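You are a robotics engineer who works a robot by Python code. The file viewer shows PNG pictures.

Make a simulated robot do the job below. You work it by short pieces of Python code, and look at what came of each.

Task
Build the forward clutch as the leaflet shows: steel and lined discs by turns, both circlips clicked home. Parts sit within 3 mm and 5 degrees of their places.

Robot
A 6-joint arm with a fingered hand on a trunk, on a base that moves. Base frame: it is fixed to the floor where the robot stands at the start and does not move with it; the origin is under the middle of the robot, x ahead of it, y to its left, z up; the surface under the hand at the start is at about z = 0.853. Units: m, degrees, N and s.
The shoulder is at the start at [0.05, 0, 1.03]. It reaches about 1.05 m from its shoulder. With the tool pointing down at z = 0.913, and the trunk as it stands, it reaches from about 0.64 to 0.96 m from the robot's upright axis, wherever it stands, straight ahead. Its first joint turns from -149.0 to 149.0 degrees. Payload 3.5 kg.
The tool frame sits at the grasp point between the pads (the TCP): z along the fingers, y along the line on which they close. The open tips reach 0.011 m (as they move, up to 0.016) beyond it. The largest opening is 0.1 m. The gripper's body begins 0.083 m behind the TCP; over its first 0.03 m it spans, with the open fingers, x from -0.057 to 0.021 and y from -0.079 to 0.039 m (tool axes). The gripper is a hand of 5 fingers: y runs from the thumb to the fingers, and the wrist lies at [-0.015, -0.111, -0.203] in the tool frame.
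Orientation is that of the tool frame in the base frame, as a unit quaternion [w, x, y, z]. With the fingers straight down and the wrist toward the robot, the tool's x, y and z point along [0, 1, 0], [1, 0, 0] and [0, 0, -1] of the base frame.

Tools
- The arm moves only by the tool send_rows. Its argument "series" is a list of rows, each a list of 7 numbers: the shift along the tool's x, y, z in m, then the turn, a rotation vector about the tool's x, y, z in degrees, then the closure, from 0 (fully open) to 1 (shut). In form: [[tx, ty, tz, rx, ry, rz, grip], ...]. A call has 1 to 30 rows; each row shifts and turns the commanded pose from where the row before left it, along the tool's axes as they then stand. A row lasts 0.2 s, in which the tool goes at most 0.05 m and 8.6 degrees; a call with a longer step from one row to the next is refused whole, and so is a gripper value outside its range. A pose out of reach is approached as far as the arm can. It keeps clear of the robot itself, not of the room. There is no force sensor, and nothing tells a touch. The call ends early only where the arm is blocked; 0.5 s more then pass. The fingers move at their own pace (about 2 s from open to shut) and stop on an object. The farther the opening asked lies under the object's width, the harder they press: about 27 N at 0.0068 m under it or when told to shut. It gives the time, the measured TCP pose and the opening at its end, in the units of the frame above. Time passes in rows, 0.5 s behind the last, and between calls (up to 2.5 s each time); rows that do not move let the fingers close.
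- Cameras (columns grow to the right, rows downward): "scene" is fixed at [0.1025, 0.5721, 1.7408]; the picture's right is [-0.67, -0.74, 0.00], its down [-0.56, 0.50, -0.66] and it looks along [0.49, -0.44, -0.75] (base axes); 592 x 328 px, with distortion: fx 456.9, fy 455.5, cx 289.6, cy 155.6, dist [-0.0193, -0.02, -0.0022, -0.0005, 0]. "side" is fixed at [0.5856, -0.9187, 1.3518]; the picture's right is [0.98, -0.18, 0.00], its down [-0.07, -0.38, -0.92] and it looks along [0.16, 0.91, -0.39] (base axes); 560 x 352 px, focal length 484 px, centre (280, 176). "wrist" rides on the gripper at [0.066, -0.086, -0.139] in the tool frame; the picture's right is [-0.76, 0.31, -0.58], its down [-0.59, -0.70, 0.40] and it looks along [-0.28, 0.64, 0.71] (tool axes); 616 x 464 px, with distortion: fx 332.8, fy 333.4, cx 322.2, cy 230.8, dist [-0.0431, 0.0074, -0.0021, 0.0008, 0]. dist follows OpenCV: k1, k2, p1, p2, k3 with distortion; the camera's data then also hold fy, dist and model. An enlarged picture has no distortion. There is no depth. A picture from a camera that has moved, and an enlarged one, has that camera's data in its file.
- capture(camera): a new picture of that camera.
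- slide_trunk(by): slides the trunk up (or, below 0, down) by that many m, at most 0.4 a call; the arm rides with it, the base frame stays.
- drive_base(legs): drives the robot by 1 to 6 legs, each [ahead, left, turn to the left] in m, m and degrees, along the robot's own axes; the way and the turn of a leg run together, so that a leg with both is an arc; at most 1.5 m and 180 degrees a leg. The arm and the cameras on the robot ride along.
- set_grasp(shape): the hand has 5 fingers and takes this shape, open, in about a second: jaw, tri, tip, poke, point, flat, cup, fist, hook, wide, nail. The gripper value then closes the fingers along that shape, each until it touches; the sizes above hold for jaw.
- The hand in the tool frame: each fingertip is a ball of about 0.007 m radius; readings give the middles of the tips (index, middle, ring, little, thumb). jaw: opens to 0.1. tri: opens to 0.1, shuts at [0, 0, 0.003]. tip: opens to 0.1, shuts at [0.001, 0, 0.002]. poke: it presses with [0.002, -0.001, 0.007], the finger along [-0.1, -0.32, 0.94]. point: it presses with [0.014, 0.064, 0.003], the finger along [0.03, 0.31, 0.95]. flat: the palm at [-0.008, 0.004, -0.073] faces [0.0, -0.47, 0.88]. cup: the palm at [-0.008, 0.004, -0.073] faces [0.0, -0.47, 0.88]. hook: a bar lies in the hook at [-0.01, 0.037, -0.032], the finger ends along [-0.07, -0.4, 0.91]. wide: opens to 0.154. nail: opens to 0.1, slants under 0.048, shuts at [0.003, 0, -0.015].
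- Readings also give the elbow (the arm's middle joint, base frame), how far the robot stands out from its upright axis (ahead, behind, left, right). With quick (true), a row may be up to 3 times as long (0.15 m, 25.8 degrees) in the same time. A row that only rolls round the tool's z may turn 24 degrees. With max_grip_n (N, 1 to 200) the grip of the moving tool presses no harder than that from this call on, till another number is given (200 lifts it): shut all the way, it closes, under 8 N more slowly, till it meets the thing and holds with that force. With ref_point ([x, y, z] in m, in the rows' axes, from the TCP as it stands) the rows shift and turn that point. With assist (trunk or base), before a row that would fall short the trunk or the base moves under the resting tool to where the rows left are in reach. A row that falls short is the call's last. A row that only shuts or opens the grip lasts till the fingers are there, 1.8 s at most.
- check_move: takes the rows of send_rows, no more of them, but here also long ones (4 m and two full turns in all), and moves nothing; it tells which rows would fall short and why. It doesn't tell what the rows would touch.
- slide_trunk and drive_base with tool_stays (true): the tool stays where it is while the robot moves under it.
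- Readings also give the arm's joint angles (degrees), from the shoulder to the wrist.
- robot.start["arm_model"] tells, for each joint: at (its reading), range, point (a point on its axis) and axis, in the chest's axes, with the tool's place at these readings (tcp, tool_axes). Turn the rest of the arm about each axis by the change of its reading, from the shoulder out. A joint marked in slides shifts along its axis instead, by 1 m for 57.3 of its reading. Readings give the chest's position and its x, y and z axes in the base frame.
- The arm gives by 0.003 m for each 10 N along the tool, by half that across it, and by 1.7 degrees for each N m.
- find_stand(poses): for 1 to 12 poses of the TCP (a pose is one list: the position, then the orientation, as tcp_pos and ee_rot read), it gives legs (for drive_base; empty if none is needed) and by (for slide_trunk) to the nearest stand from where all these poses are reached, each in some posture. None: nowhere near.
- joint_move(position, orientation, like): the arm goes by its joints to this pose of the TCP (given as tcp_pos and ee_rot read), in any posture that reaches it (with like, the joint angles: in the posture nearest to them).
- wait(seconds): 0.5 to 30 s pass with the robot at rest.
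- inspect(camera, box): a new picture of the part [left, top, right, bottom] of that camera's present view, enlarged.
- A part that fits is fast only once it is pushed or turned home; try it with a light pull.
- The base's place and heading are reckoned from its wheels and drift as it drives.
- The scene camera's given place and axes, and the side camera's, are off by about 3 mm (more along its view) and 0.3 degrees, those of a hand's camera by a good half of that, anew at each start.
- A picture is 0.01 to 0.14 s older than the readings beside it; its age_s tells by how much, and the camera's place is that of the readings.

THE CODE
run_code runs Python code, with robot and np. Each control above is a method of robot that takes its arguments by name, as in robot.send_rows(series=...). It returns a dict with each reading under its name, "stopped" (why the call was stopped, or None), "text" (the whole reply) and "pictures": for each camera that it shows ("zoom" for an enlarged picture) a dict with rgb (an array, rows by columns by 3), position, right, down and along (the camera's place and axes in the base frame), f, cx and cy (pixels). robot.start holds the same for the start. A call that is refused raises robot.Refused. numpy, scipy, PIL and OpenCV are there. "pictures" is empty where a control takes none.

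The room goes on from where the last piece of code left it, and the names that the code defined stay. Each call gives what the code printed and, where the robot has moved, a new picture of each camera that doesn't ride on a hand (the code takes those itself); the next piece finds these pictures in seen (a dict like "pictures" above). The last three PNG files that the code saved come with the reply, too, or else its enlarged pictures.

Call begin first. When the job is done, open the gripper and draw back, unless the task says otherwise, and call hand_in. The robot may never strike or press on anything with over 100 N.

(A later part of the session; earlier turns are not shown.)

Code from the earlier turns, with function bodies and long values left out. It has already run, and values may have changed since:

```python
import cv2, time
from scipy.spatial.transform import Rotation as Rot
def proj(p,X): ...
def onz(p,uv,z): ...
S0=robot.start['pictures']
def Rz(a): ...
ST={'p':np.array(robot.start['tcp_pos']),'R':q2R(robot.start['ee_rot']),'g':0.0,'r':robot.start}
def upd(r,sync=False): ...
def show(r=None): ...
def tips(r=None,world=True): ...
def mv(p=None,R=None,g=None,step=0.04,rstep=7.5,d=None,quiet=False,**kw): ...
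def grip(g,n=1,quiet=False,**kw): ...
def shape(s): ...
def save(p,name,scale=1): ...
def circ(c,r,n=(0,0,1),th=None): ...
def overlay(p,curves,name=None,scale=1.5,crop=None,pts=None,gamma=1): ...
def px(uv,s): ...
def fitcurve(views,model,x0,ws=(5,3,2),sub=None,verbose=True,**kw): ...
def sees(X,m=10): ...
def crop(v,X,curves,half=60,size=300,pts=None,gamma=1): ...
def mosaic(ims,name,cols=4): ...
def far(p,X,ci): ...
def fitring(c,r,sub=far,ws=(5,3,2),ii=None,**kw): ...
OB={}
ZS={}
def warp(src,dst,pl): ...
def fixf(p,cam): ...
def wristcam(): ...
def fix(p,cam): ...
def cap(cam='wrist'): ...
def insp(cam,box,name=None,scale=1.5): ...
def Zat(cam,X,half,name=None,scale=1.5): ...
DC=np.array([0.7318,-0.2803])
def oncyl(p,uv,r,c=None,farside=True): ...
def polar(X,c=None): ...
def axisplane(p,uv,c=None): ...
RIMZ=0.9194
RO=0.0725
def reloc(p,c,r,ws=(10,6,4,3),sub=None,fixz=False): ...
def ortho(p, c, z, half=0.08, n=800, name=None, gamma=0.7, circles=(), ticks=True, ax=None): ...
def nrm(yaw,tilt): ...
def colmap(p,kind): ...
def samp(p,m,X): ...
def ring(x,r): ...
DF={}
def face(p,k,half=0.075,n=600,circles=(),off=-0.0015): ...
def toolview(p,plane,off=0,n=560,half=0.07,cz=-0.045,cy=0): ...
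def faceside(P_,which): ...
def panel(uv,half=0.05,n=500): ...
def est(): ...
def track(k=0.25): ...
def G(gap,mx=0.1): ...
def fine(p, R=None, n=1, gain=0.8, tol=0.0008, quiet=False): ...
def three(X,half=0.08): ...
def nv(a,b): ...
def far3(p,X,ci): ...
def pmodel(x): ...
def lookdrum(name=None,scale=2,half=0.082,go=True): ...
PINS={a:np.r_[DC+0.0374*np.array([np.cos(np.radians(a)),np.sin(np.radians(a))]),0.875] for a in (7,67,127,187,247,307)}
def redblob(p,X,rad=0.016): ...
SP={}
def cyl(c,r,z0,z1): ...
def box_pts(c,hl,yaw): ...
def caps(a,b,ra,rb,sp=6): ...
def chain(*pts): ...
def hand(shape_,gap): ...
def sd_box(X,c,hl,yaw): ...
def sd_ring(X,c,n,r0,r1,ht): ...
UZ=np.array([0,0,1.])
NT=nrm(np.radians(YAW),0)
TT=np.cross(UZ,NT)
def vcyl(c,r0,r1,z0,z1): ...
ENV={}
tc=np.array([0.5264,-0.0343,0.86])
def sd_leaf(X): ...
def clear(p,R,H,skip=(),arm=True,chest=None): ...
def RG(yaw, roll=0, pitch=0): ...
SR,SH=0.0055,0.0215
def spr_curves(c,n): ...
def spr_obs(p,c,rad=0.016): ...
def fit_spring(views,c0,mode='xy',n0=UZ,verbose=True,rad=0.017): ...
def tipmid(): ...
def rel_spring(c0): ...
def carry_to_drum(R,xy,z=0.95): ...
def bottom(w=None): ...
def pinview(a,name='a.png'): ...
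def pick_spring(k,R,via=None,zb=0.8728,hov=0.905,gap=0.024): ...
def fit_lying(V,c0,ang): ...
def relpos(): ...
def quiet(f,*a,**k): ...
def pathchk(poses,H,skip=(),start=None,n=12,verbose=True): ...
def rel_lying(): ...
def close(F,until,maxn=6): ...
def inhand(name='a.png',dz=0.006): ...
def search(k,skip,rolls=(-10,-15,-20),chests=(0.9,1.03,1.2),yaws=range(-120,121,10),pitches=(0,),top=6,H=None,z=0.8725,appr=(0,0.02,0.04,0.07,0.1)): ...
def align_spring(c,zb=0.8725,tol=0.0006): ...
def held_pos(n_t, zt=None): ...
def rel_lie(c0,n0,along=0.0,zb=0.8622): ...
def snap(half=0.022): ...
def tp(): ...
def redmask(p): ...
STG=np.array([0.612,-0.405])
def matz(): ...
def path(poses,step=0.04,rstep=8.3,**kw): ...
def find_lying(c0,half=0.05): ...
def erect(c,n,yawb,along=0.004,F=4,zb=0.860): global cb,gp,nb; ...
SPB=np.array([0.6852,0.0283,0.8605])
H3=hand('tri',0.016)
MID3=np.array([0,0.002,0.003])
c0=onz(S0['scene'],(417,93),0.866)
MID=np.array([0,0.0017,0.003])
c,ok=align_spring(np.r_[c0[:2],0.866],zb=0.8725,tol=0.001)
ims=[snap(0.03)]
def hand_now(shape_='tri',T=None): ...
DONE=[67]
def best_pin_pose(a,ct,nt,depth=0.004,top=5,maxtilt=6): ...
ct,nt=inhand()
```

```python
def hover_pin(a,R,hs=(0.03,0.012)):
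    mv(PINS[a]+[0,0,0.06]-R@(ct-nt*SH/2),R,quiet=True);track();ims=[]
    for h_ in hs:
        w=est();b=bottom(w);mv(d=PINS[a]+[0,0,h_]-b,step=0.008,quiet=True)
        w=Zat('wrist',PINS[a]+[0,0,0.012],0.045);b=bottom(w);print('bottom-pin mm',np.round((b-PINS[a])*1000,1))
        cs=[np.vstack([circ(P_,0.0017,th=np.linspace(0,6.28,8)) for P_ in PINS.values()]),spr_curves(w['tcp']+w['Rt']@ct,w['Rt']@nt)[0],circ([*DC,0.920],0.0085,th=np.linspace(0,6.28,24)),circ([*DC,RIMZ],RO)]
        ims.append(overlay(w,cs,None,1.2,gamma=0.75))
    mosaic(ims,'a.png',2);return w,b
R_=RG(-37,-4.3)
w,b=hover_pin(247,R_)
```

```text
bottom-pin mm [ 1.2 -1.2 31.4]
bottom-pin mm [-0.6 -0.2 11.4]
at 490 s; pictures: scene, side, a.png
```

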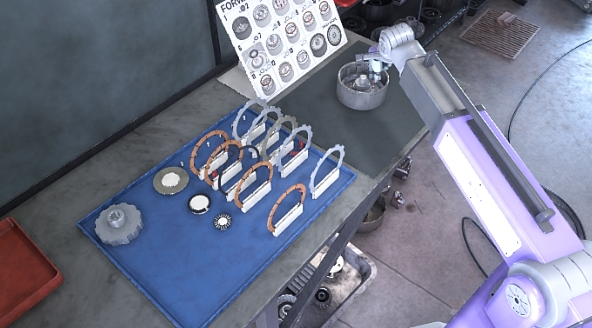

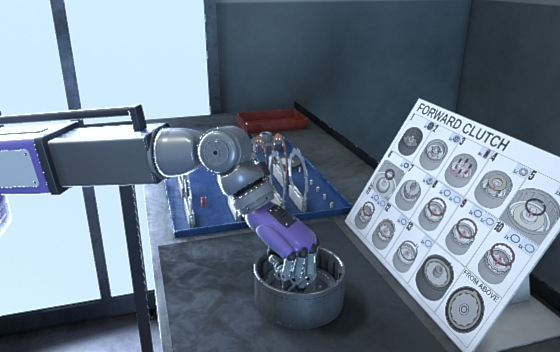

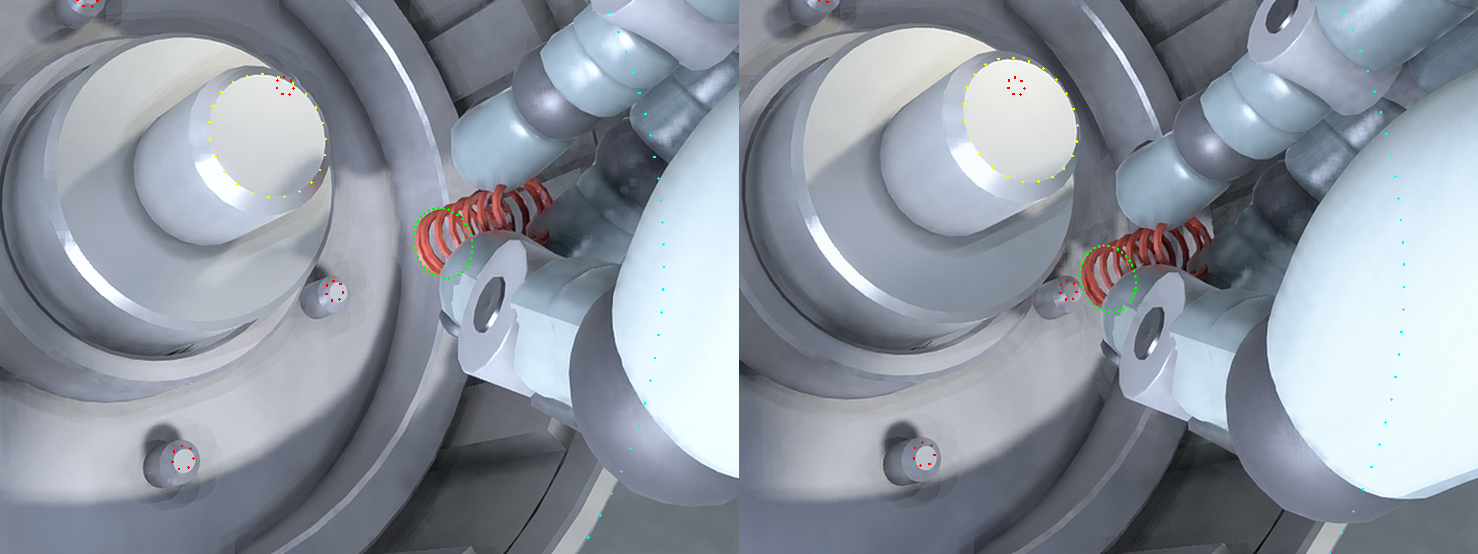

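```python
def lower_pin(a,b,depth=0.0045):
    mv(d=PINS[a]+[0,0,0.002]-b,step=0.004,quiet=True);w=est();b=bottom(w);print('bottom-pin mm',np.round((b-PINS[a])*1000,1))
    mv(d=(PINS[a]-b)*[0.6,0.6,1]-[0,0,depth],step=0.002)
    w=Zat('wrist',PINS[a]+[0,0,0.008],0.03);b=bottom(w);print('bottom-pin mm',np.round((b-PINS[a])*1000,1));tp()
    return overlay(w,spr_curves(w['tcp']+w['Rt']@ct,w['Rt']@nt)+[circ(PINS[a],0.0017,th=np.linspace(0,6.28,8))],None,1.2,gamma=0.75)
save(lower_pin(247,b),'a.png')
```

```text
bottom-pin mm [-2.6  0.8  2. ]
t 492.3 tcp [ 0.7144 -0.3112  0.893 ] err mm [-0.8  1.1  0.9] rot err [ 0.  -0.1 -0.1] gap 0.0037 J [23.1, 96.1, 0.0, 8.5, -13.4, -61.1, 15.5] stopped None
bottom-pin mm [-0.2  1.  -4.1]
492.3 gap 0.0037 idx [ 9.4 11.   2.9] thumb [ 0.7 -8.1  2.9] mid [-9.2  5.9  3.2]
at 492 s; pictures: scene, side, a.png
```

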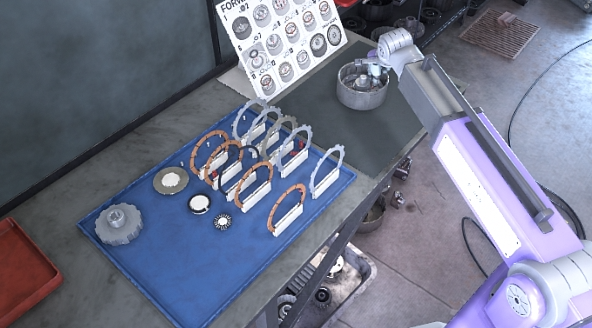

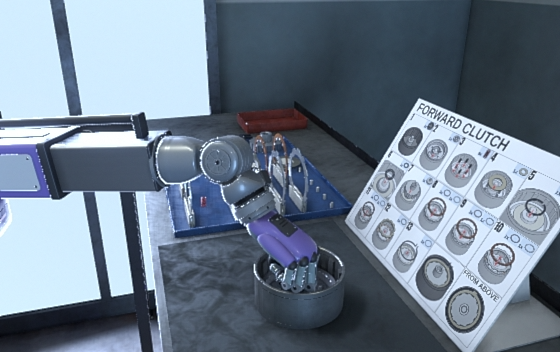

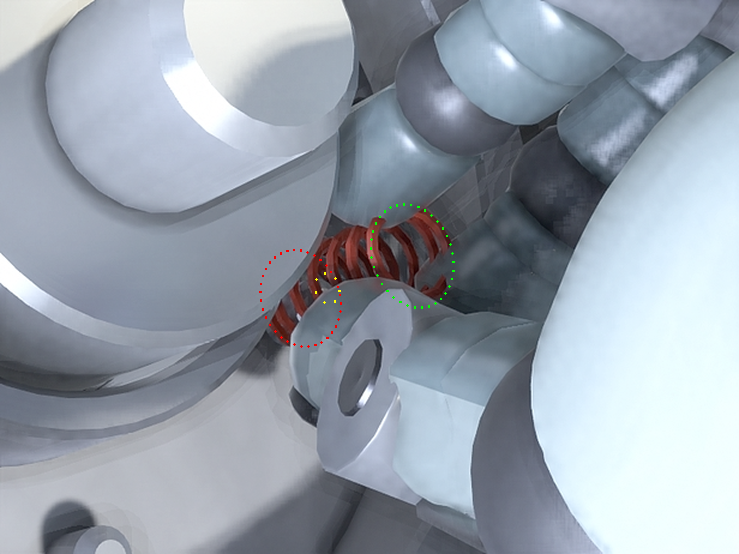

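```python
def release_pin(a,gap=0.016):
    grip(G(gap),n=3,max_grip_n=200,quiet=True);tp()
    mv(d=[0,0,0.012],step=0.003,quiet=True);mv(d=[0,0,0.045],step=0.015,quiet=True)
    w=Zat('wrist',[*DC,0.885],0.06);c,n=fit_spring([w],np.r_[PINS[a][:2],0.8772],'xy');print('off pin mm',np.round((c-PINS[a])[:2]*1000,1) if c is not None else None)
    return overlay(w,spr_curves(np.r_[PINS[a][:2],0.8772],UZ),None,1.3,gamma=0.75)
save(release_pin(247),'a.png');DONE.append(247)
```

```text
494.1 gap 0.0162 idx [ 8.7 16.6  4.1] thumb [  0.5 -16.1   3.3] mid [-9.1 14.8  4.4]
spring [ 0.7155 -0.3164  0.8772] axis [0. 0. 1.] views 1 mad mm 0.14
off pin mm [-1.6 -1.9]
at 496 s; pictures: scene, side, a.png
```

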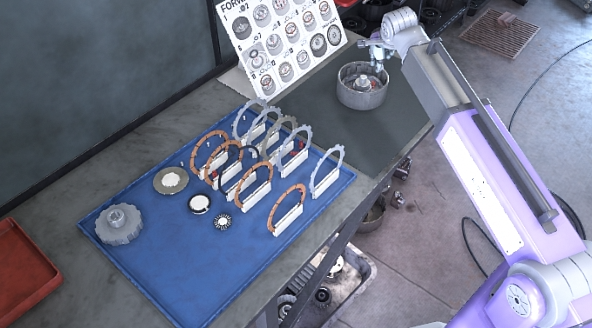

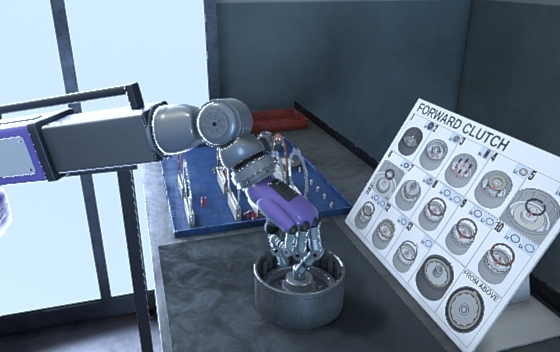

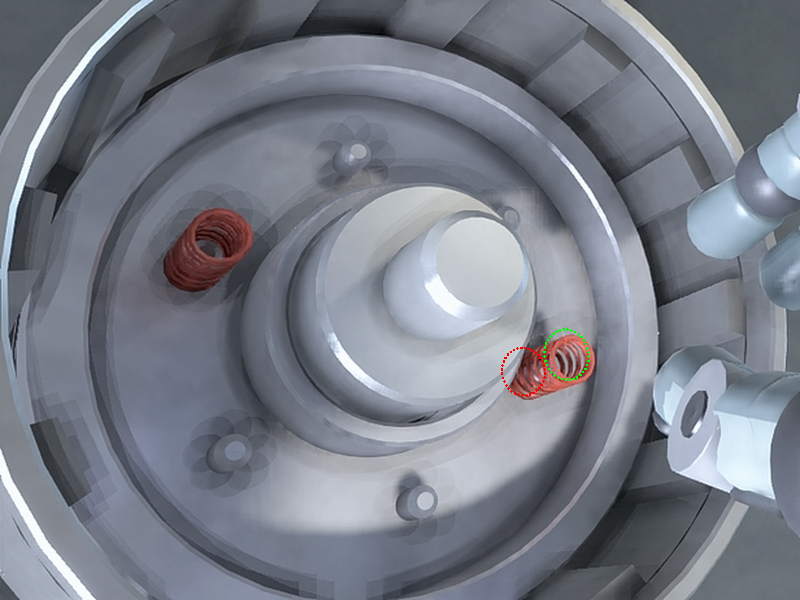

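```python
mv(np.r_[ST['p'][:2],1.06],quiet=True)
H3=hand('tri',0.022)
search('d',(),rolls=(-12,-8,-4,0),chests=(1.03,),yaws=range(-100,125,5),H=H3,top=5)
print();search('d',('C','ears'),rolls=(-12,-8,-4,0),chests=(1.03,),yaws=range(-100,-30,5),H=H3,top=3)
print();search('e',(),rolls=(-10,0,10,20),chests=(1.03,),yaws=range(-100,125,10),H=H3,top=4,appr=(0,))
print();search('e',(),rolls=(30,35,40,45),chests=(1.03,),yaws=range(-20,30,5),H=hand('tip',0.02),top=4,appr=(0,))
```

```text
d (0.0087, 1.03, 105, -4, 0, ('S2', (-48, 14, -47))) [   1.2   94.9    0.     5.2   37.1 -100.5 -102.4]
d (0.0073, 1.03, 100, -4, 0, ('S2', (-48, 14, -47))) [  1.4  95.    0.    4.7  37.3 -97.7 -98.5]
d (0.0067, 1.03, 110, -4, 0, ('S1', (10, 28, -84))) [   0.9   94.8    0.     5.7   36.7 -103.2 -106.2]
d (0.0061, 1.03, 95, -4, 0, ('S2', (-48, 14, -47))) [  1.6  95.1   0.    4.1  37.3 -94.8 -94.6]
d (0.0047, 1.03, 90, -4, 0, ('S2', (-49, 18, -84))) [  1.7  95.1   0.    3.6  37.1 -91.9 -90.6]

d (0.0032, 1.03, -50, -12, 0, ('S1', (-33, -16, -50))) [-22.5  95.    0.    2.9 -38.7 -92.6  65.8]
d (0.003, 1.03, -45, -12, 0, ('S1', (-33, -16, -50))) [-22.4  95.1   0.    2.3 -38.3 -89.5  61.7]
d (0.0026, 1.03, -55, -12, 0, ('S1', (-45, 8, -48))) [-22.5  95.    0.    3.5 -38.8 -95.7  69.7]

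e (-0.0055, 1.03, 110, 0, 0, ('E', (-31, 16, -88))) [   8.3   93.9    0.    13.    34.2 -109.8 -111. ]
e (-0.0062, 1.03, 0, 20, 0, ('E', (10, 22, -29))) [  9.2  93.2   0.    3.4  25.1 -59.5  -8.7]
e (-0.0065, 1.03, 100, 10, 0, ('E', (-11, 21, -88))) [   8.3   93.4    0.    13.9   34.5 -111.5  -97.2]
e (-0.007, 1.03, 60, 20, 0, ('E', (10, 25, -54))) [ 12.1  92.6   0.   11.3  41.3 -96.2 -62. ]

e (0.0055, 1.03, 5, 40, 0, ('rimR', (0, -21, -4))) [ 15.8  89.    0.    4.9  48.9 -67.  -17.9]
e (0.005, 1.03, 5, 45, 0, ('rimR', (0, -21, -4))) [ 17.   87.7   0.    5.2  53.7 -68.3 -18.4]
e (0.0046, 1.03, 0, 40, 0, ('rimR', (0, 17, 3))) [ 15.3  89.    0.    4.1  47.3 -62.9 -13.8]
e (0.0046, 1.03, 0, 45, 0, ('rimR', (1, 17, 3))) [ 16.5  87.6   0.    4.3  52.5 -63.9 -14.8]
at 497 s; pictures: scene, side
```

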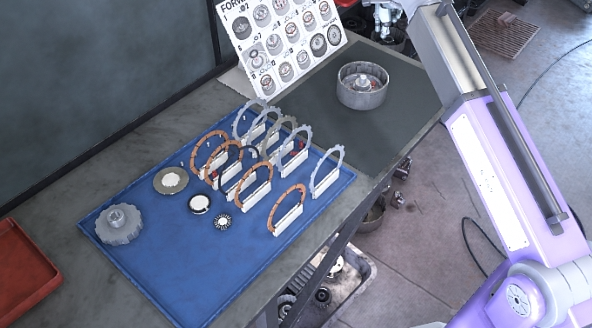

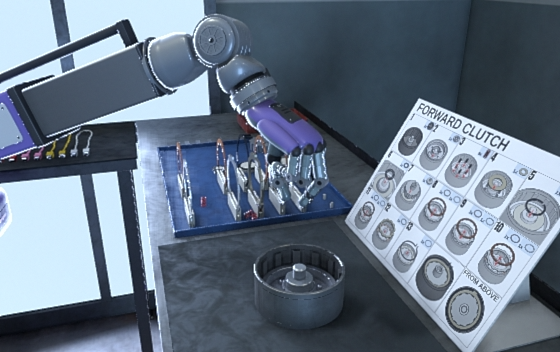

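```python
grip(G(0.024),n=3)
R_=RG(104,-4);pc=np.r_[SP['d'][:2],0.8725]-R_@MID
way=[([0.66,-0.05,1.07],RG(30,0)),(pc+[0,0,0.17],R_)]
pathchk(way+[(pc+[0,0,0.02],R_)],H3,skip=('spd',))
for p,R in way: mv(p,R,quiet=True)
track();fine(pc+[0,0,0.17],R_)
mv(pc+[0,0,0.08],step=0.015);mv(pc+[0,0,0.03],step=0.01)
c,ok=align_spring(SP['d'],zb=0.8725,tol=0.001)
ims=[snap(0.03)]
if ok:
    for i in range(3): grip(1,n=2,max_grip_n=4,quiet=True);tp()
    mv(d=[0,0,0.005],quiet=True);tp();ims.append(snap(0.03))
mosaic(ims,'a.png',2)
```

```text
gap 0.0229 tips [0.0083, 0.0197, 0.0033] [-0.0094, 0.0189, 0.0045] [0.0001, -0.0201, 0.0028]
path clearance (0.0085, 'S2', (-48, 14, -47), array([0.588, 0.095, 0.895])) IK bad [] 0 end q [   1.2   96.9    0.     5.1   37.4 -101.5 -100.4]
fine err mm [ 44.5 -92.6  16.4] rot [  1.13   2.58 -47.69]
t 504.6 tcp [0.6315 0.0054 0.9725] err mm [ 43.1 -89.9  17. ] rot err [  1.1   2.7 -47.7] gap 0.0229 J [10.2, 105.2, 0.0, 4.2, 33.7, -87.5, -63.0] stopped None
t 506.1 tcp [0.6253 0.0065 0.926 ] err mm [ 36.9 -88.8  20.5] rot err [  2.1   1.6 -47.8] gap 0.0248 J [10.4, 100.3, 0.0, 3.1, 34.6, -82.4, -66.4] stopped None
Traceback (most recent call last):
  File "code86", line 9, in <module>
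    c,ok=align_spring(SP['d'],zb=0.8725,tol=0.001)
         ~~~~~~~~~~~~^^^^^^^^^^^^^^^^^^^^^^^^^^^^^
  File "code62", line 5, in align_spring
    mv(d=np.r_[(c-m)[:2],0.885-m[2]],step=0.006,quiet=True);c,m,w=quiet(rel_spring,c)
                                                                  ~~~~~^^^^^^^^^^^^^^
  File "code53", line 23, in quiet
    with contextlib.redirect_stdout(io.StringIO()): return f(*a,**k)
                                                           ~^^^^^^^^
  File "code45", line 5, in rel_spring
    m=w['tcp']+w['Rt']@MID;print('spring',c[:2],'minus pinch mm',np.round((c[:2]-m[:2])*1000,1),'pinch z',m[2].round(4));return c,m,w
                                          ~^^^^
TypeError: 'NoneType' object is not subscriptable
at 510 s; pictures: scene, side, 686_zoom.png, 688_zoom.png
```

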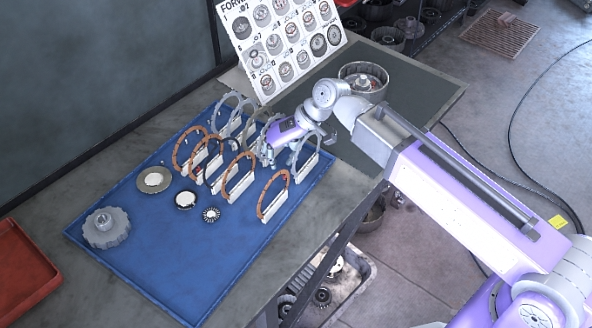

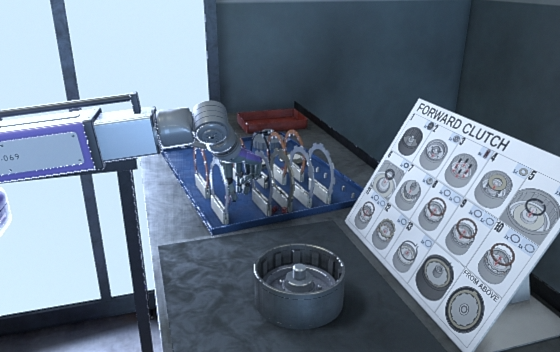

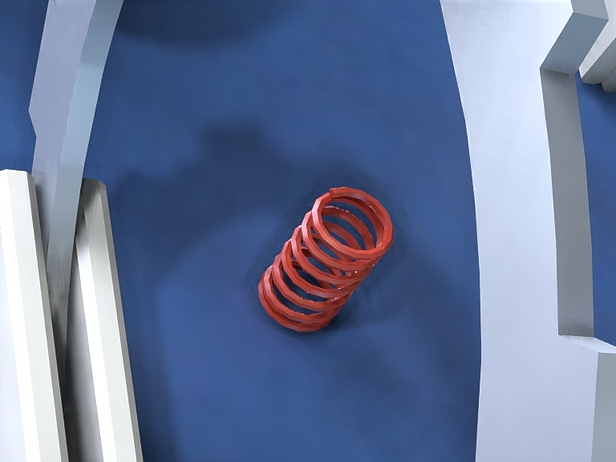

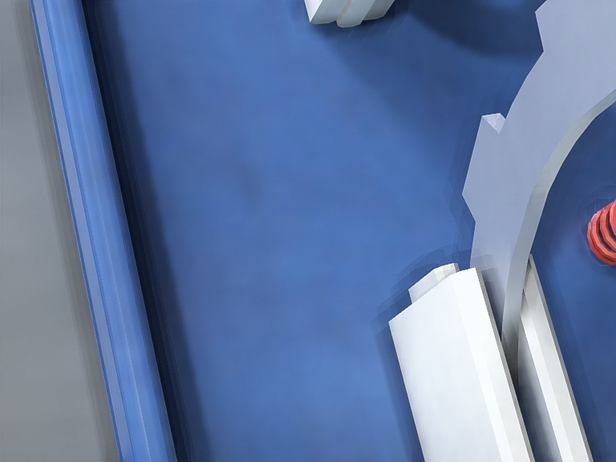

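```python
print(ST['r']['text']);print(ST['p'],ST['mp'])
class Off(Exception): pass
def send(rows,tol=0.009,**kw):
    r=None
    for i in range(0,len(rows),30):
        ch=rows[i:i+30]
        r=robot.send_rows(series=ch,**kw)
        for w in ch:
            ST['p']=ST['p']+ST['R']@np.array(w[:3]); ST['R']=ST['R']@Rot.from_rotvec(w[3:6],degrees=True).as_matrix(); ST['g']=w[6]
        upd(r)
        ep=np.linalg.norm(ST['mp']-ST['p']);er=np.degrees(Rot.from_matrix(ST['mR']@ST['R'].T).magnitude())
        first=r['text'].split('\n')[0]
        if r['stopped'] or ep>tol or er>3 or 'short' in r['text']:
            print('POSE ERROR',ep,er,r['stopped']);print(r['text']);show();raise Off()
    return r
s=insp('side',[150,110,380,255],'a.png',2);q=insp('scene',[55,80,385,328],'b.png',2)
save(cap(),'c.png',1.5)
```

```text
t: 510.5
tcp_pos: [0.6693, 0.0917, 0.8848]
ee_rot: [0.017, 0.294, 0.956, 0.009]
finger_gap: 0.0233
shape: tri
fingertips: [[0.0083, 0.0197, 0.0033], [-0.0084, 0.0173, 0.0046], [-0.0228, -0.0156, -0.04], [-0.0331, -0.0146, -0.0491], [0.0001, -0.0201, 0.0028]]
joint angles: [1.1, 95.6, 0.0, 4.8, 32.2, -73.6, -60.6]
elbow: [0.5119, -0.011, 1.0774]
joints allow a turn about the tool's z of: [160.0, -20.0]
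trunk travel left (down, up): [-0.525, 0.185]
robot x, y, heading: [0.001, -0.0014, 0.2]
stands out: [0.73, 0.31, 0.31, 0.31]
chest position: [-0.0007, 0.0011, 1.0304]
chest axes: [[1.0, -0.0001, -0.0001], [0.0001, 1.0, -0.0001], [0.0001, 0.0001, 1.0]]
[0.5547 0.1843 0.8673] [0.6693 0.0917 0.8848]
at 510 s; pictures: a.png, b.png, c.png
```

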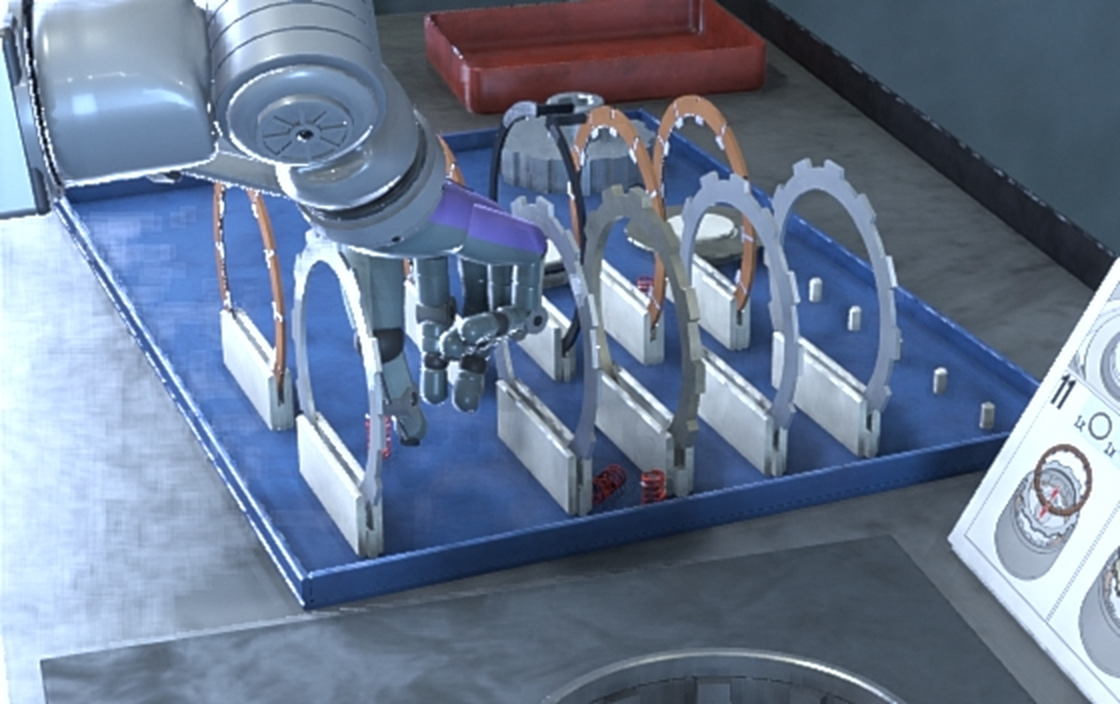

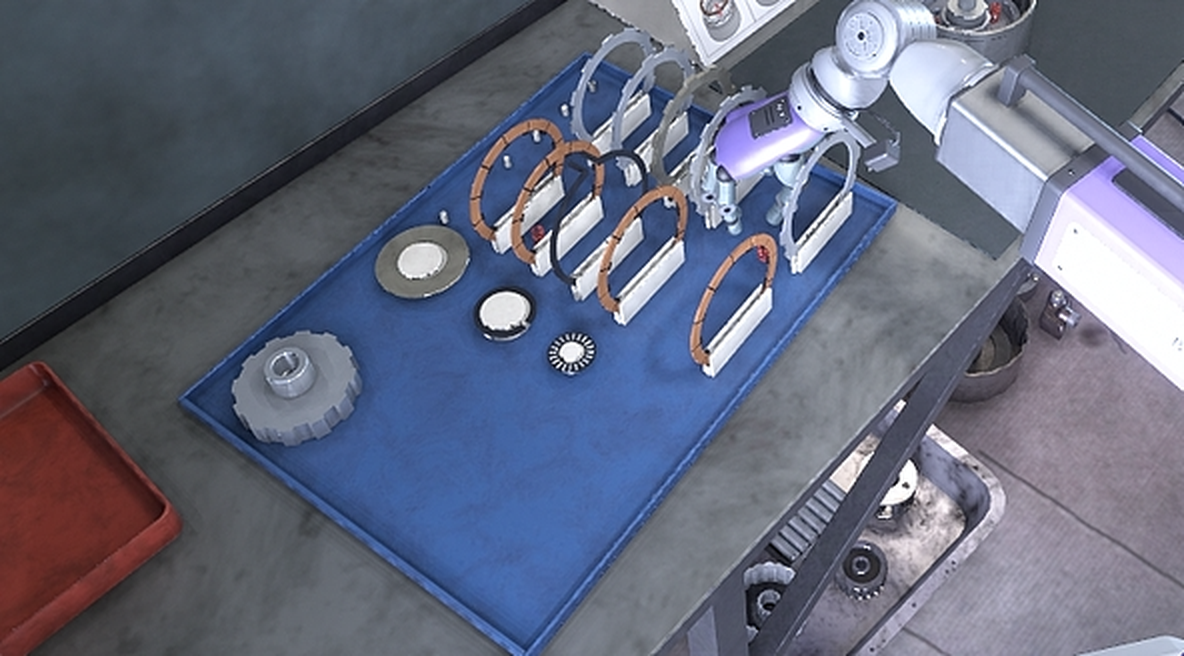

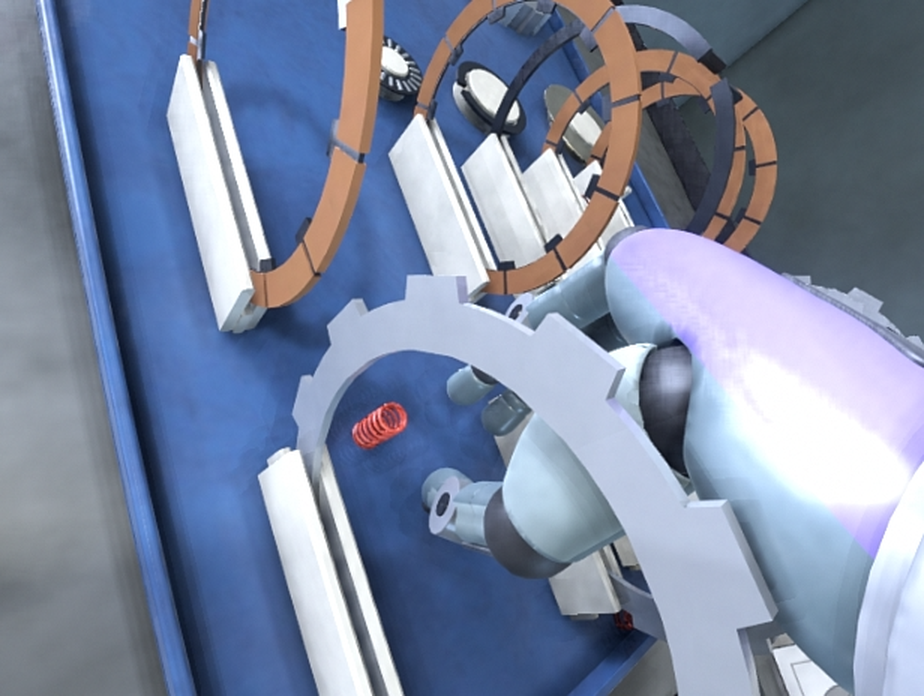

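```python
def whitepost(X,r):
    p=Zat('scene',X,0.04);I=p['rgb'].astype(int);m=(I.min(2)>205).astype(np.uint8)
    n_,lab,st,ce=cv2.connectedComponentsWithStats(m);uv=proj(p,X)[0];k=1+np.argmin([np.linalg.norm(c-uv)+(1e3 if a<800 else 0) for c,a in zip(ce[1:],st[1:,4])])
    X=onz(p,ce[k],X[2]);x=fitcurve([p],lambda x:[circ([x[0],x[1],X[2]],r)],X[:2],ws=(6,3),sub=far,verbose=False)
    return onz(p,ce[k],X[2])
REF={k:(OB[k][:3].copy(),OB[k][3]) for k in ('retpost','clip','brgpost')}
def kabsch2(A,B):
    A=np.array(A)[:,:2];B=np.array(B)[:,:2];a=A-A.mean(0);b=B-B.mean(0)
    th_=np.arctan2((a[:,0]*b[:,1]-a[:,1]*b[:,0]).sum(),(a*b).sum());R=Rz(np.degrees(th_));t=np.r_[B.mean(0),0]-R@np.r_[A.mean(0),0]
    return R,t,np.abs(A@R[:2,:2].T+t[:2]-B).max()
now={k:whitepost(onz(q,px(uv,2),0.8686),REF[k][1]) for k,uv in (('retpost',(421,259)),('clip',(505,311)),('brgpost',(571,352)))}
TRr,TRt,e=kabsch2([REF[k][0] for k in REF],[now[k] for k in REF]);print(np.degrees(np.arctan2(TRr[1,0],TRr[0,0])),e)
TC0=tc+NT*0.195+TT*0.28;print('tray centre moved',TRr@TC0+TRt-TC0)
TRAYK=[k for k in ENV if k.startswith(('rack','rim','sp')) or k in list(DF)+['ears','hub','hubboss','ret','clip','brg']]
ENV.pop('spc',None)
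def T2W(X): return np.array(X)@TRr.T+TRt
def W2T(X): return (np.array(X)-TRt)@TRr
def clear(p,R,H,skip=(),arm=True,chest=None,all_=False):
    X=H[:,:3]@R.T+p;r=H[:,3]
    if arm:
        W=p+R@np.array([-0.015,-0.111,-0.203]);sh=np.array(ST['r']['chest position'] if chest is None else chest);dd=W-sh;dd[2]=0;sh=sh+0.05*dd/np.linalg.norm(dd)*np.array([1,1,0]);u=sh-W;u/=np.linalg.norm(u)
        t=np.arange(0.05,0.5,0.02);X=np.r_[X,W+np.outer(t,u)];r=np.r_[r,np.where(t<0.1,0.048,np.where(t<0.25,0.065,0.085))]
    XT=W2T(X);out=[]
    for k,f in ENV.items():
        if k in skip: continue
        d=f(XT if k in TRAYK else X)-r;i=d.argmin()
        out.append((round(float(d[i]),4),k,tuple(np.round((R.T@(X[i]-p))*1000).astype(int).tolist())))
    out.sort()
    return out[:4] if all_ else out[0]
H=hand_now();print(clear(ST['mp'],ST['mR'],H,all_=True))
for d in ([0,0,.01],[0,0,.03],[0,0,.06],[0,0,.1]): print(d,clear(ST['mp']+d,ST['mR'],H,all_=True)[:3])
cur=[T2W(circ(x[:3],0.051 if k[0] in 'SE' else 0.0625,NT)) for k,x in DF.items()]
mosaic([overlay(s,cur,None,2),overlay(q,cur,None,2)],'a.png',1)
print(robot.check_move(series=[[0,0,0,0,0,-40,0.76]]))
```

```text
7.1170992557996735 0.00014958081461668993
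tray centre moved [0.0371 0.0154 0.    ]
[(-0.0074, 'S2', (-32, 25, -84)), (0.0015, 'S1', (-15, -64, -142)), (0.0079, 'rackS2', (-9, 21, -2)), (0.0158, 'spd', (0, -20, 3))]
[0, 0, 0.01] [(-0.0114, 'S2', (-49, 18, -84)), (0.0094, 'S1', (-7, -52, -120)), (0.0113, 'rackS2', (-8, 17, 5))]
[0, 0, 0.03] [(-0.0101, 'S2', (-48, 16, -60)), (0.0139, 'S1', (1, -36, -61)), (0.0221, 'L2', (-10, 41, -33))]
[0, 0, 0.06] [(-0.0061, 'S2', (-31, 24, -37)), (0.0135, 'S1', (0, -40, -48)), (0.0351, 'L2', (8, 20, 3))]
[0, 0, 0.1] [(0.0131, 'S2', (-9, 21, -2)), (0.0254, 'S1', (0, -33, -23)), (0.0485, 'L2', (8, 20, 3))]
{'stopped': None, 'text': "would fall short: row 1 (row 1: the arm would meet the robot's body; short by 0.0 m and 17.0 degrees; the last pose is in reach with the trunk moved by 0.05 m; with assist the robot looks for a place from which the rows are in reach)\nfingertips at the last pose, as now bent (base frame): [[0.66, 0.111, 0.881], [0.678, 0.111, 0.881], [0.695, 0.08, 0.926], [0.704, 0.082, 0.935], [0.673, 0.073, 0.882]]", 'would fall short': "row 1 (row 1: the arm would meet the robot's body; short by 0.0 m and 17.0 degrees; the last pose is in reach with the trunk moved by 0.05 m; with assist the robot looks for a place from which the rows are in reach)", 'fingertips at the last pose, as now bent (base frame)': [[0.66, 0.111, 0.881], [0.678, 0.111, 0.881], [0.695, 0.08, 0.926], [0.704, 0.082, 0.935], [0.673, 0.073, 0.882]], 'pictures': {}}
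at 510 s; pictures: scene, side, a.png
```

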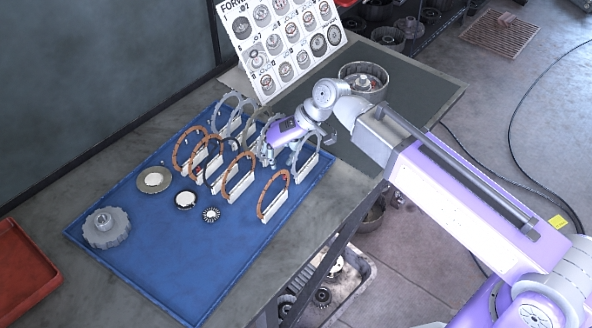

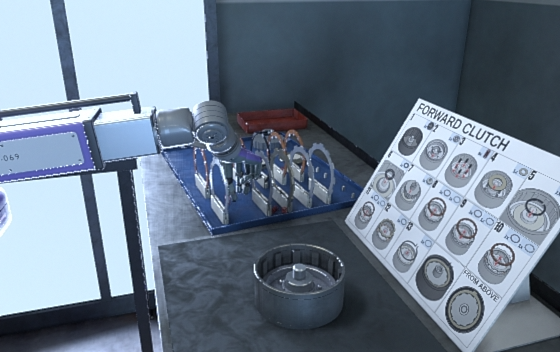

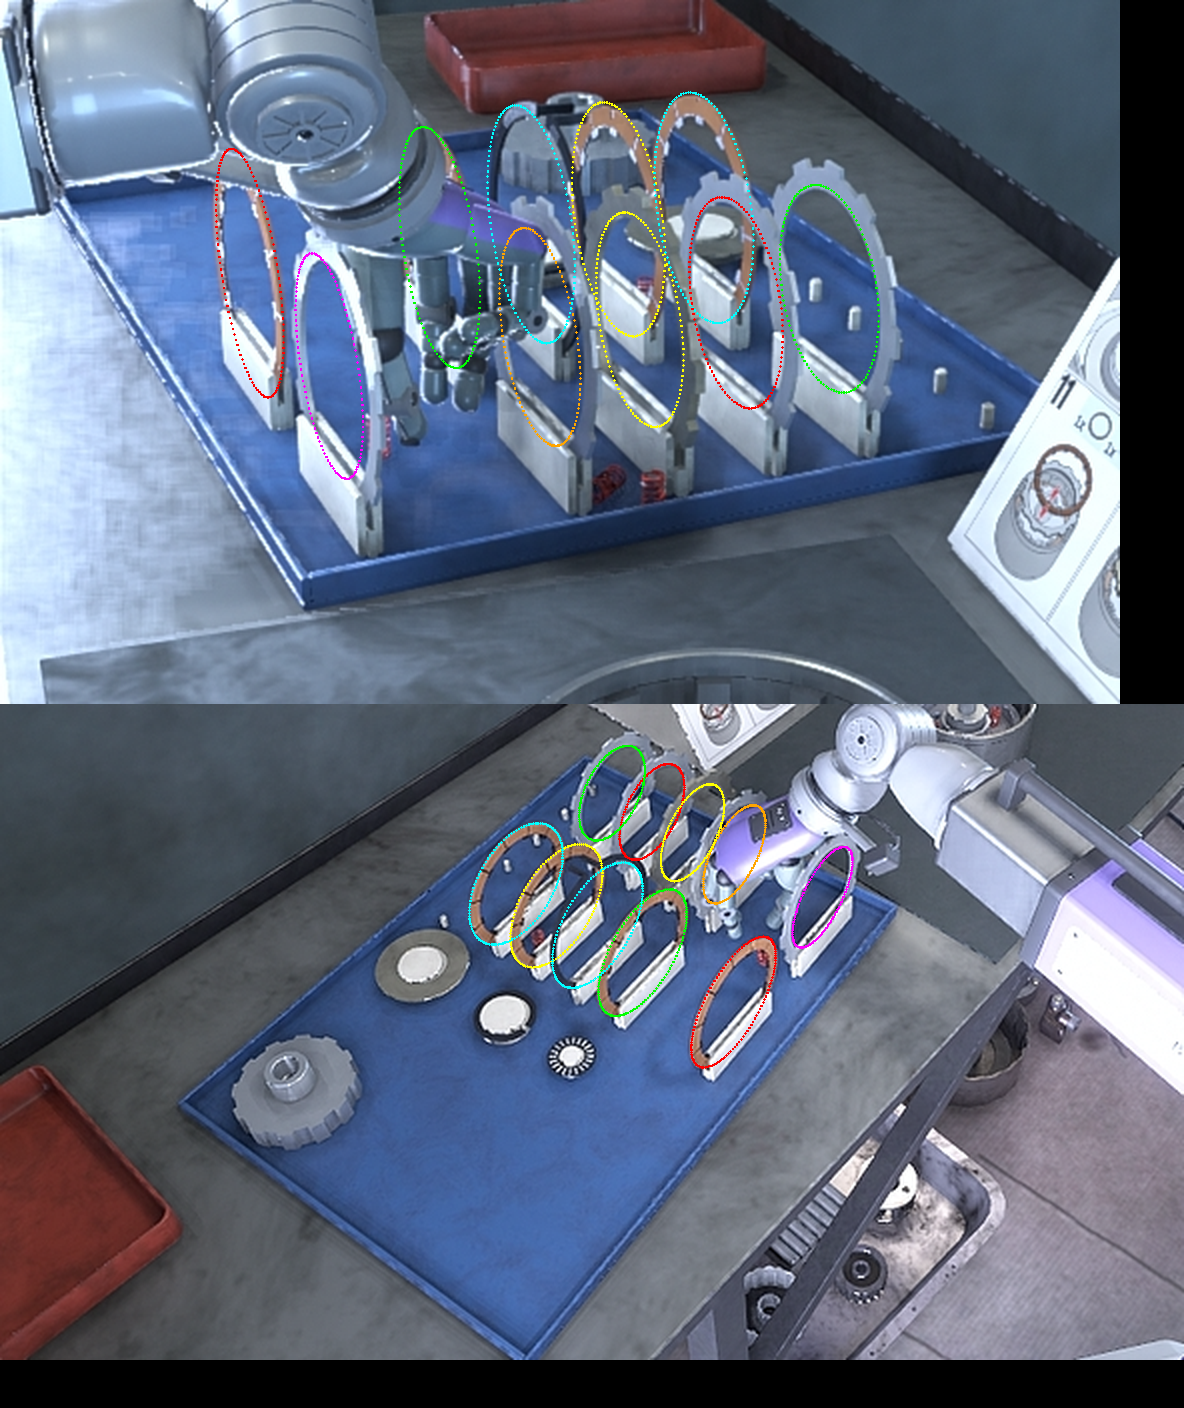

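```python
upd(ST['r'],sync=True)
_send=send
def send(rows,tol=0.009,check=True,**kw):
    r=None
    for i in range(0,len(rows),30):
        ch=rows[i:i+30]
        if check and any(abs(v)>1e-9 for w in ch for v in w[:6]):
            t=robot.check_move(series=ch)['text']
            if 'would fall short: row' in t: print(t.split('\n')[0]);raise Off('check')
        r=_send(ch,tol=tol,**kw)
    return r
print(robot.check_move(series=[[0,0,-0.01,0,0,0,0.76]])['text'][:80])
NTw=TRr@NT;TTw=TRr@TT
p0=ST['mp'].copy();R0=ST['mR'];way=[]
for dz in (0.004,0.012,0.025,0.04,0.06,0.08,0.11):
    best=max(((clear(p0+[0,0,dz]+NTw*a,R0,H)[0],a) for a in np.arange(-0.03,0.001,0.001)));print(dz,best);way.append(p0+[0,0,dz]+NTw*best[1])
```

```text
every row is in reach
fingertips at the last pose, as now bent (base frame): [[0
0.004 (-0.0021, np.float64(-0.011999999999999983))
0.012 (0.0003, np.float64(-0.013999999999999985))
0.025 (0.0006, np.float64(-0.012999999999999984))
0.04 (0.0017, np.float64(-0.011999999999999983))
0.06 (0.002, np.float64(-0.010999999999999982))
0.08 (0.0107, np.float64(-0.00799999999999998))
0.11 (0.0226, np.float64(-0.0069999999999999785))
at 510 s; pictures: scene, side
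```

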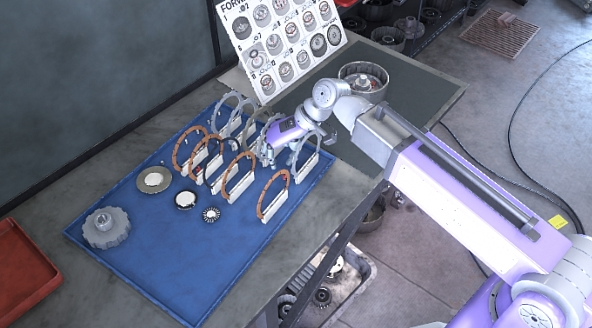

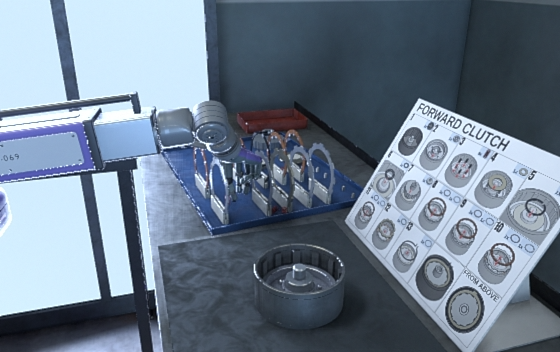

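```python
R1=Rz(12)@R0
way=[]
for dz,R in ((0.005,Rz(3)@R0),(0.012,Rz(8)@R0),(0.025,R1),(0.04,R1),(0.06,R1),(0.08,R1),(0.12,R1)):
    best=max(((clear(p0+[0,0,dz]+NTw*a,R,H)[0],a) for a in np.arange(-0.03,0.001,0.001)));print(dz,best);way.append((p0+[0,0,dz]+NTw*best[1],R))
for p,R in way[:2]: mv(p,R,step=0.004,rstep=2)
Zat('side',ST['mp']+[0,0,0.06],0.08,'a.png',1.5);
```

```text
0.005 (-0.0009, np.float64(-0.013999999999999985))
0.012 (0.0, np.float64(-0.016999999999999987))
0.025 (0.0014, np.float64(-0.016999999999999987))
0.04 (0.0021, np.float64(-0.016999999999999987))
0.06 (0.0029, np.float64(-0.015999999999999986))
0.08 (0.0138, np.float64(-0.009999999999999981))
0.12 (0.0296, np.float64(-0.00799999999999998))
t 511.6 tcp [0.6579 0.0897 0.8907] err mm [2.2 1.3 0.9] rot err [-0.7  0.6  0.6] gap 0.0237 J [1.4, 96.4, 0.0, 4.7, 32.5, -77.0, -63.2] stopped None
t 513.5 tcp [0.6538 0.0881 0.8988] err mm [1.  0.4 2. ] rot err [-0.9  0.7  0.6] gap 0.0237 J [1.9, 97.2, 0.0, 5.1, 33.9, -80.7, -67.4] stopped None
at 514 s; pictures: scene, side, a.png
```

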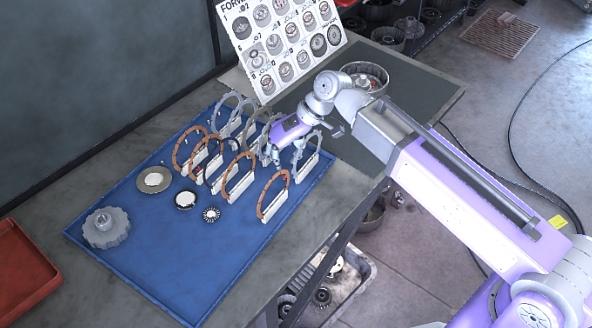

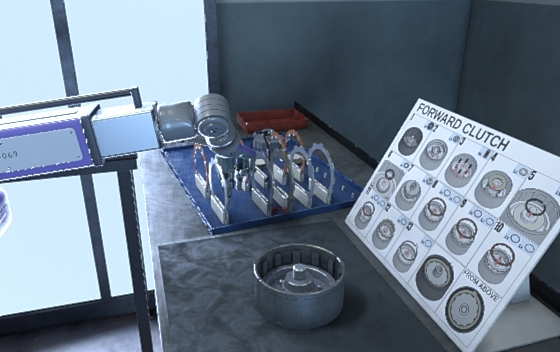

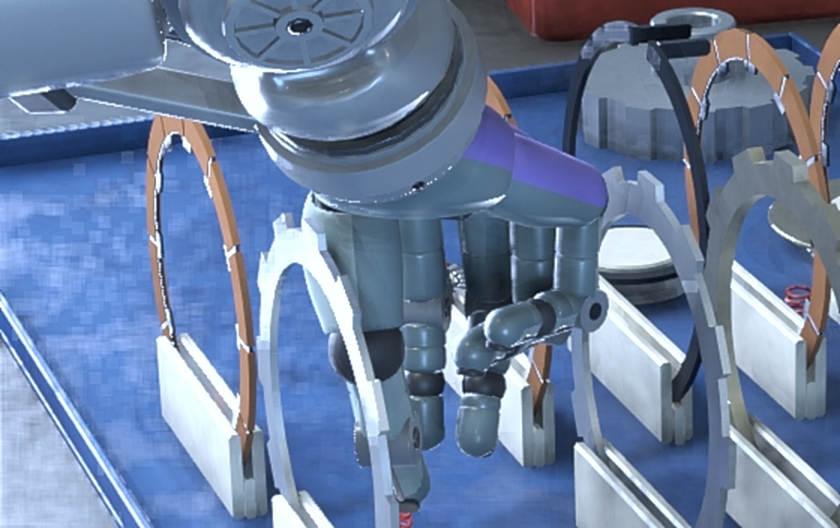

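```python
ims=[]
for i,(p,R) in enumerate(way[2:]):
    mv(p-NTw*0.0015,R,step=0.005,rstep=2)
    if i in (1,2): ims.append(Zat('side',[0.66,0.08,0.95],0.08)['rgb'])
mv(d=[0,0,0.05],step=0.02)
ims.append(Zat('side',[0.66,0.08,0.95],0.08)['rgb'])
mosaic(ims,'a.png',3)
```

```text
t 514.5 tcp [0.6535 0.0889 0.9116] err mm [2.2 1.6 1.8] rot err [-0.6  0.6  0.6] gap 0.0237 J [2.3, 98.2, 0.0, 5.6, 35.3, -84.1, -70.5] stopped None
t 515.4 tcp [0.6542 0.0875 0.926 ] err mm [2.9 0.2 1.2] rot err [-0.6  0.6  0.6] gap 0.0237 J [2.3, 99.7, 0.0, 5.7, 35.2, -85.3, -69.6] stopped None
t 516.9 tcp [0.6552 0.0885 0.9465] err mm [2.9 0.9 1.7] rot err [-0.7  0.7  0.6] gap 0.0237 J [2.2, 101.7, 0.0, 6.0, 35.1, -86.9, -68.3] stopped None
t 518.3 tcp [0.6611 0.0925 0.9664] err mm [3.  3.5 1.6] rot err [-0.5  0.7  0.6] gap 0.0237 J [1.9, 103.5, 0.0, 6.6, 35.0, -88.2, -67.1] stopped None
would fall short: row 2, 3, 4, 5, 6, 7, 8, 9 (row 2: the arm would meet the robot's body; short by 0.003 m and 0.0 degrees; the last pose is in reach with the trunk moved by 0.05 m; with assist the robot looks for a place from which the rows are in reach)
Traceback (most recent call last):
  File "code91", line 4, in <module>
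    mv(p-NTw*0.0015,R,step=0.005,rstep=2)
    ~~^^^^^^^^^^^^^^^^^^^^^^^^^^^^^^^^^^^
  File "code8", line 27, in mv
    r=send(mkrows(ST['p'],ST['R'],p,R,g,step,rstep),**kw)
  File "code89", line 10, in send
    if 'would fall short: row' in t: print(t.split('\n')[0]);raise Off('check')
                                                             ^^^^^^^^^^^^^^^^^^
Off: check
at 518 s; pictures: scene, side, 710_zoom.png, 713_zoom.png
```

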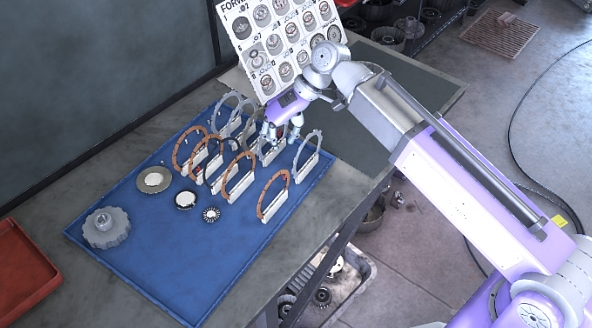

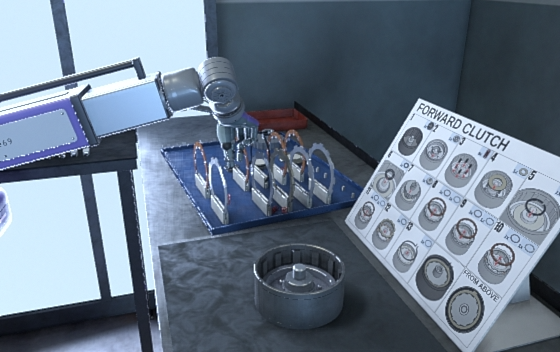

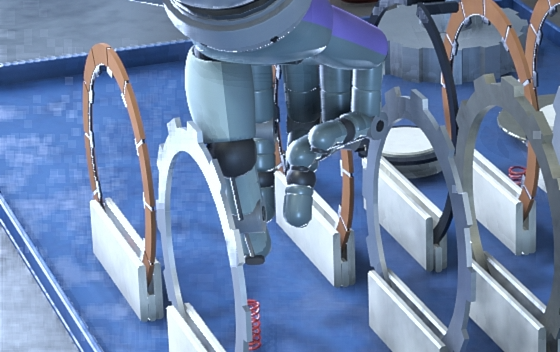

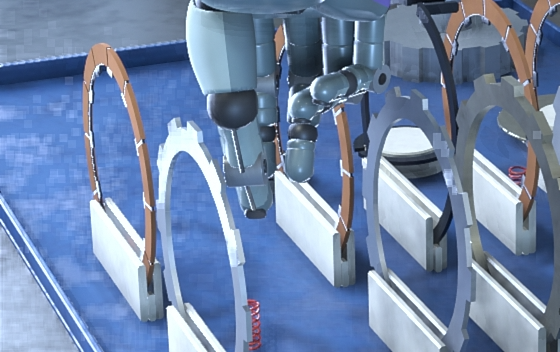

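```python
mv(R=R0,d=[0,0,0.01],rstep=4);mv(R=Rz(-15)@R0,d=[0,0,0.04],step=0.015);track(0.6)
mv([0.66,0.05,1.08],RG(10,0));track(0.5)
mv([0.68,-0.05,1.08],RG(0,0));track(0.4)
z=insp('side',[340,200,560,345]);g0=cv2.cvtColor(ZS['side'][1]['rgb'],cv2.COLOR_RGB2GRAY).astype(np.float32);g1=cv2.cvtColor(z['rgb'],cv2.COLOR_RGB2GRAY).astype(np.float32)
print('leaflet shift px',cv2.phaseCorrelate(g0[20:200,80:400],g1[20:200,80:400]))
def traypose():
    global TRr,TRt
    for it in range(2):
        now={k:whitepost(T2W(REF[k][0]),REF[k][1]) for k in KEEP}
        TRr,TRt,e=kabsch2([REF[k][0] for k in KEEP],[now[k] for k in KEEP])
    cs=[tc,tc+NT*0.39,tc+TT*0.56,tc+NT*0.39+TT*0.56]
    print('tray turned',np.degrees(np.arctan2(TRr[1,0],TRr[0,0])).round(2),'centre',np.round((T2W(TC0)-TC0)[:2]*1000,1),'corners',[int(1000*np.linalg.norm(T2W(c)-c)) for c in cs],'fit',round(e*1000,2))
KEEP=list(REF);traypose()
Zat('scene',[0.8,0.0,0.88],0.2,'a.png',2);
```

```text
t 519.4 tcp [0.6617 0.0919 0.9757] err mm [3.6 2.9 0.9] rot err [-0.6  0.7  0.2] gap 0.0237 J [1.0, 105.0, 0.0, 5.5, 30.4, -82.5, -55.5] stopped None
t 520.4 tcp [0.6619 0.09   1.0138] err mm [ 3.8  1.  -1. ] rot err [-0.5  1.1  0.7] gap 0.0237 J [-0.8, 109.3, 0.0, 4.9, 22.9, -79.5, -39.2] stopped None
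t 521.8 tcp [0.6611 0.0525 1.0801] err mm [1.1 2.5 0.1] rot err [-0.1 -0.2 -0.2] gap 0.0237 J [-2.0, 116.8, 0.0, 4.9, 4.6, -79.9, -7.1] stopped None
t 522.9 tcp [ 0.6813 -0.0501  1.0819] err mm [ 1.3 -0.1  1.9] rot err [-0.1  0.6 -0. ] gap 0.0237 J [7.1, 116.0, 0.0, 6.0, 4.3, -79.7, -6.6] stopped None
leaflet shift px ((0.0013082472305256942, -0.0036835315712693273), 0.9952794073853228)
tray turned 7.22 centre [37.  15.3] corners [76, 81, 16, 33] fit 0.39
at 523 s; pictures: scene, side, a.png
```

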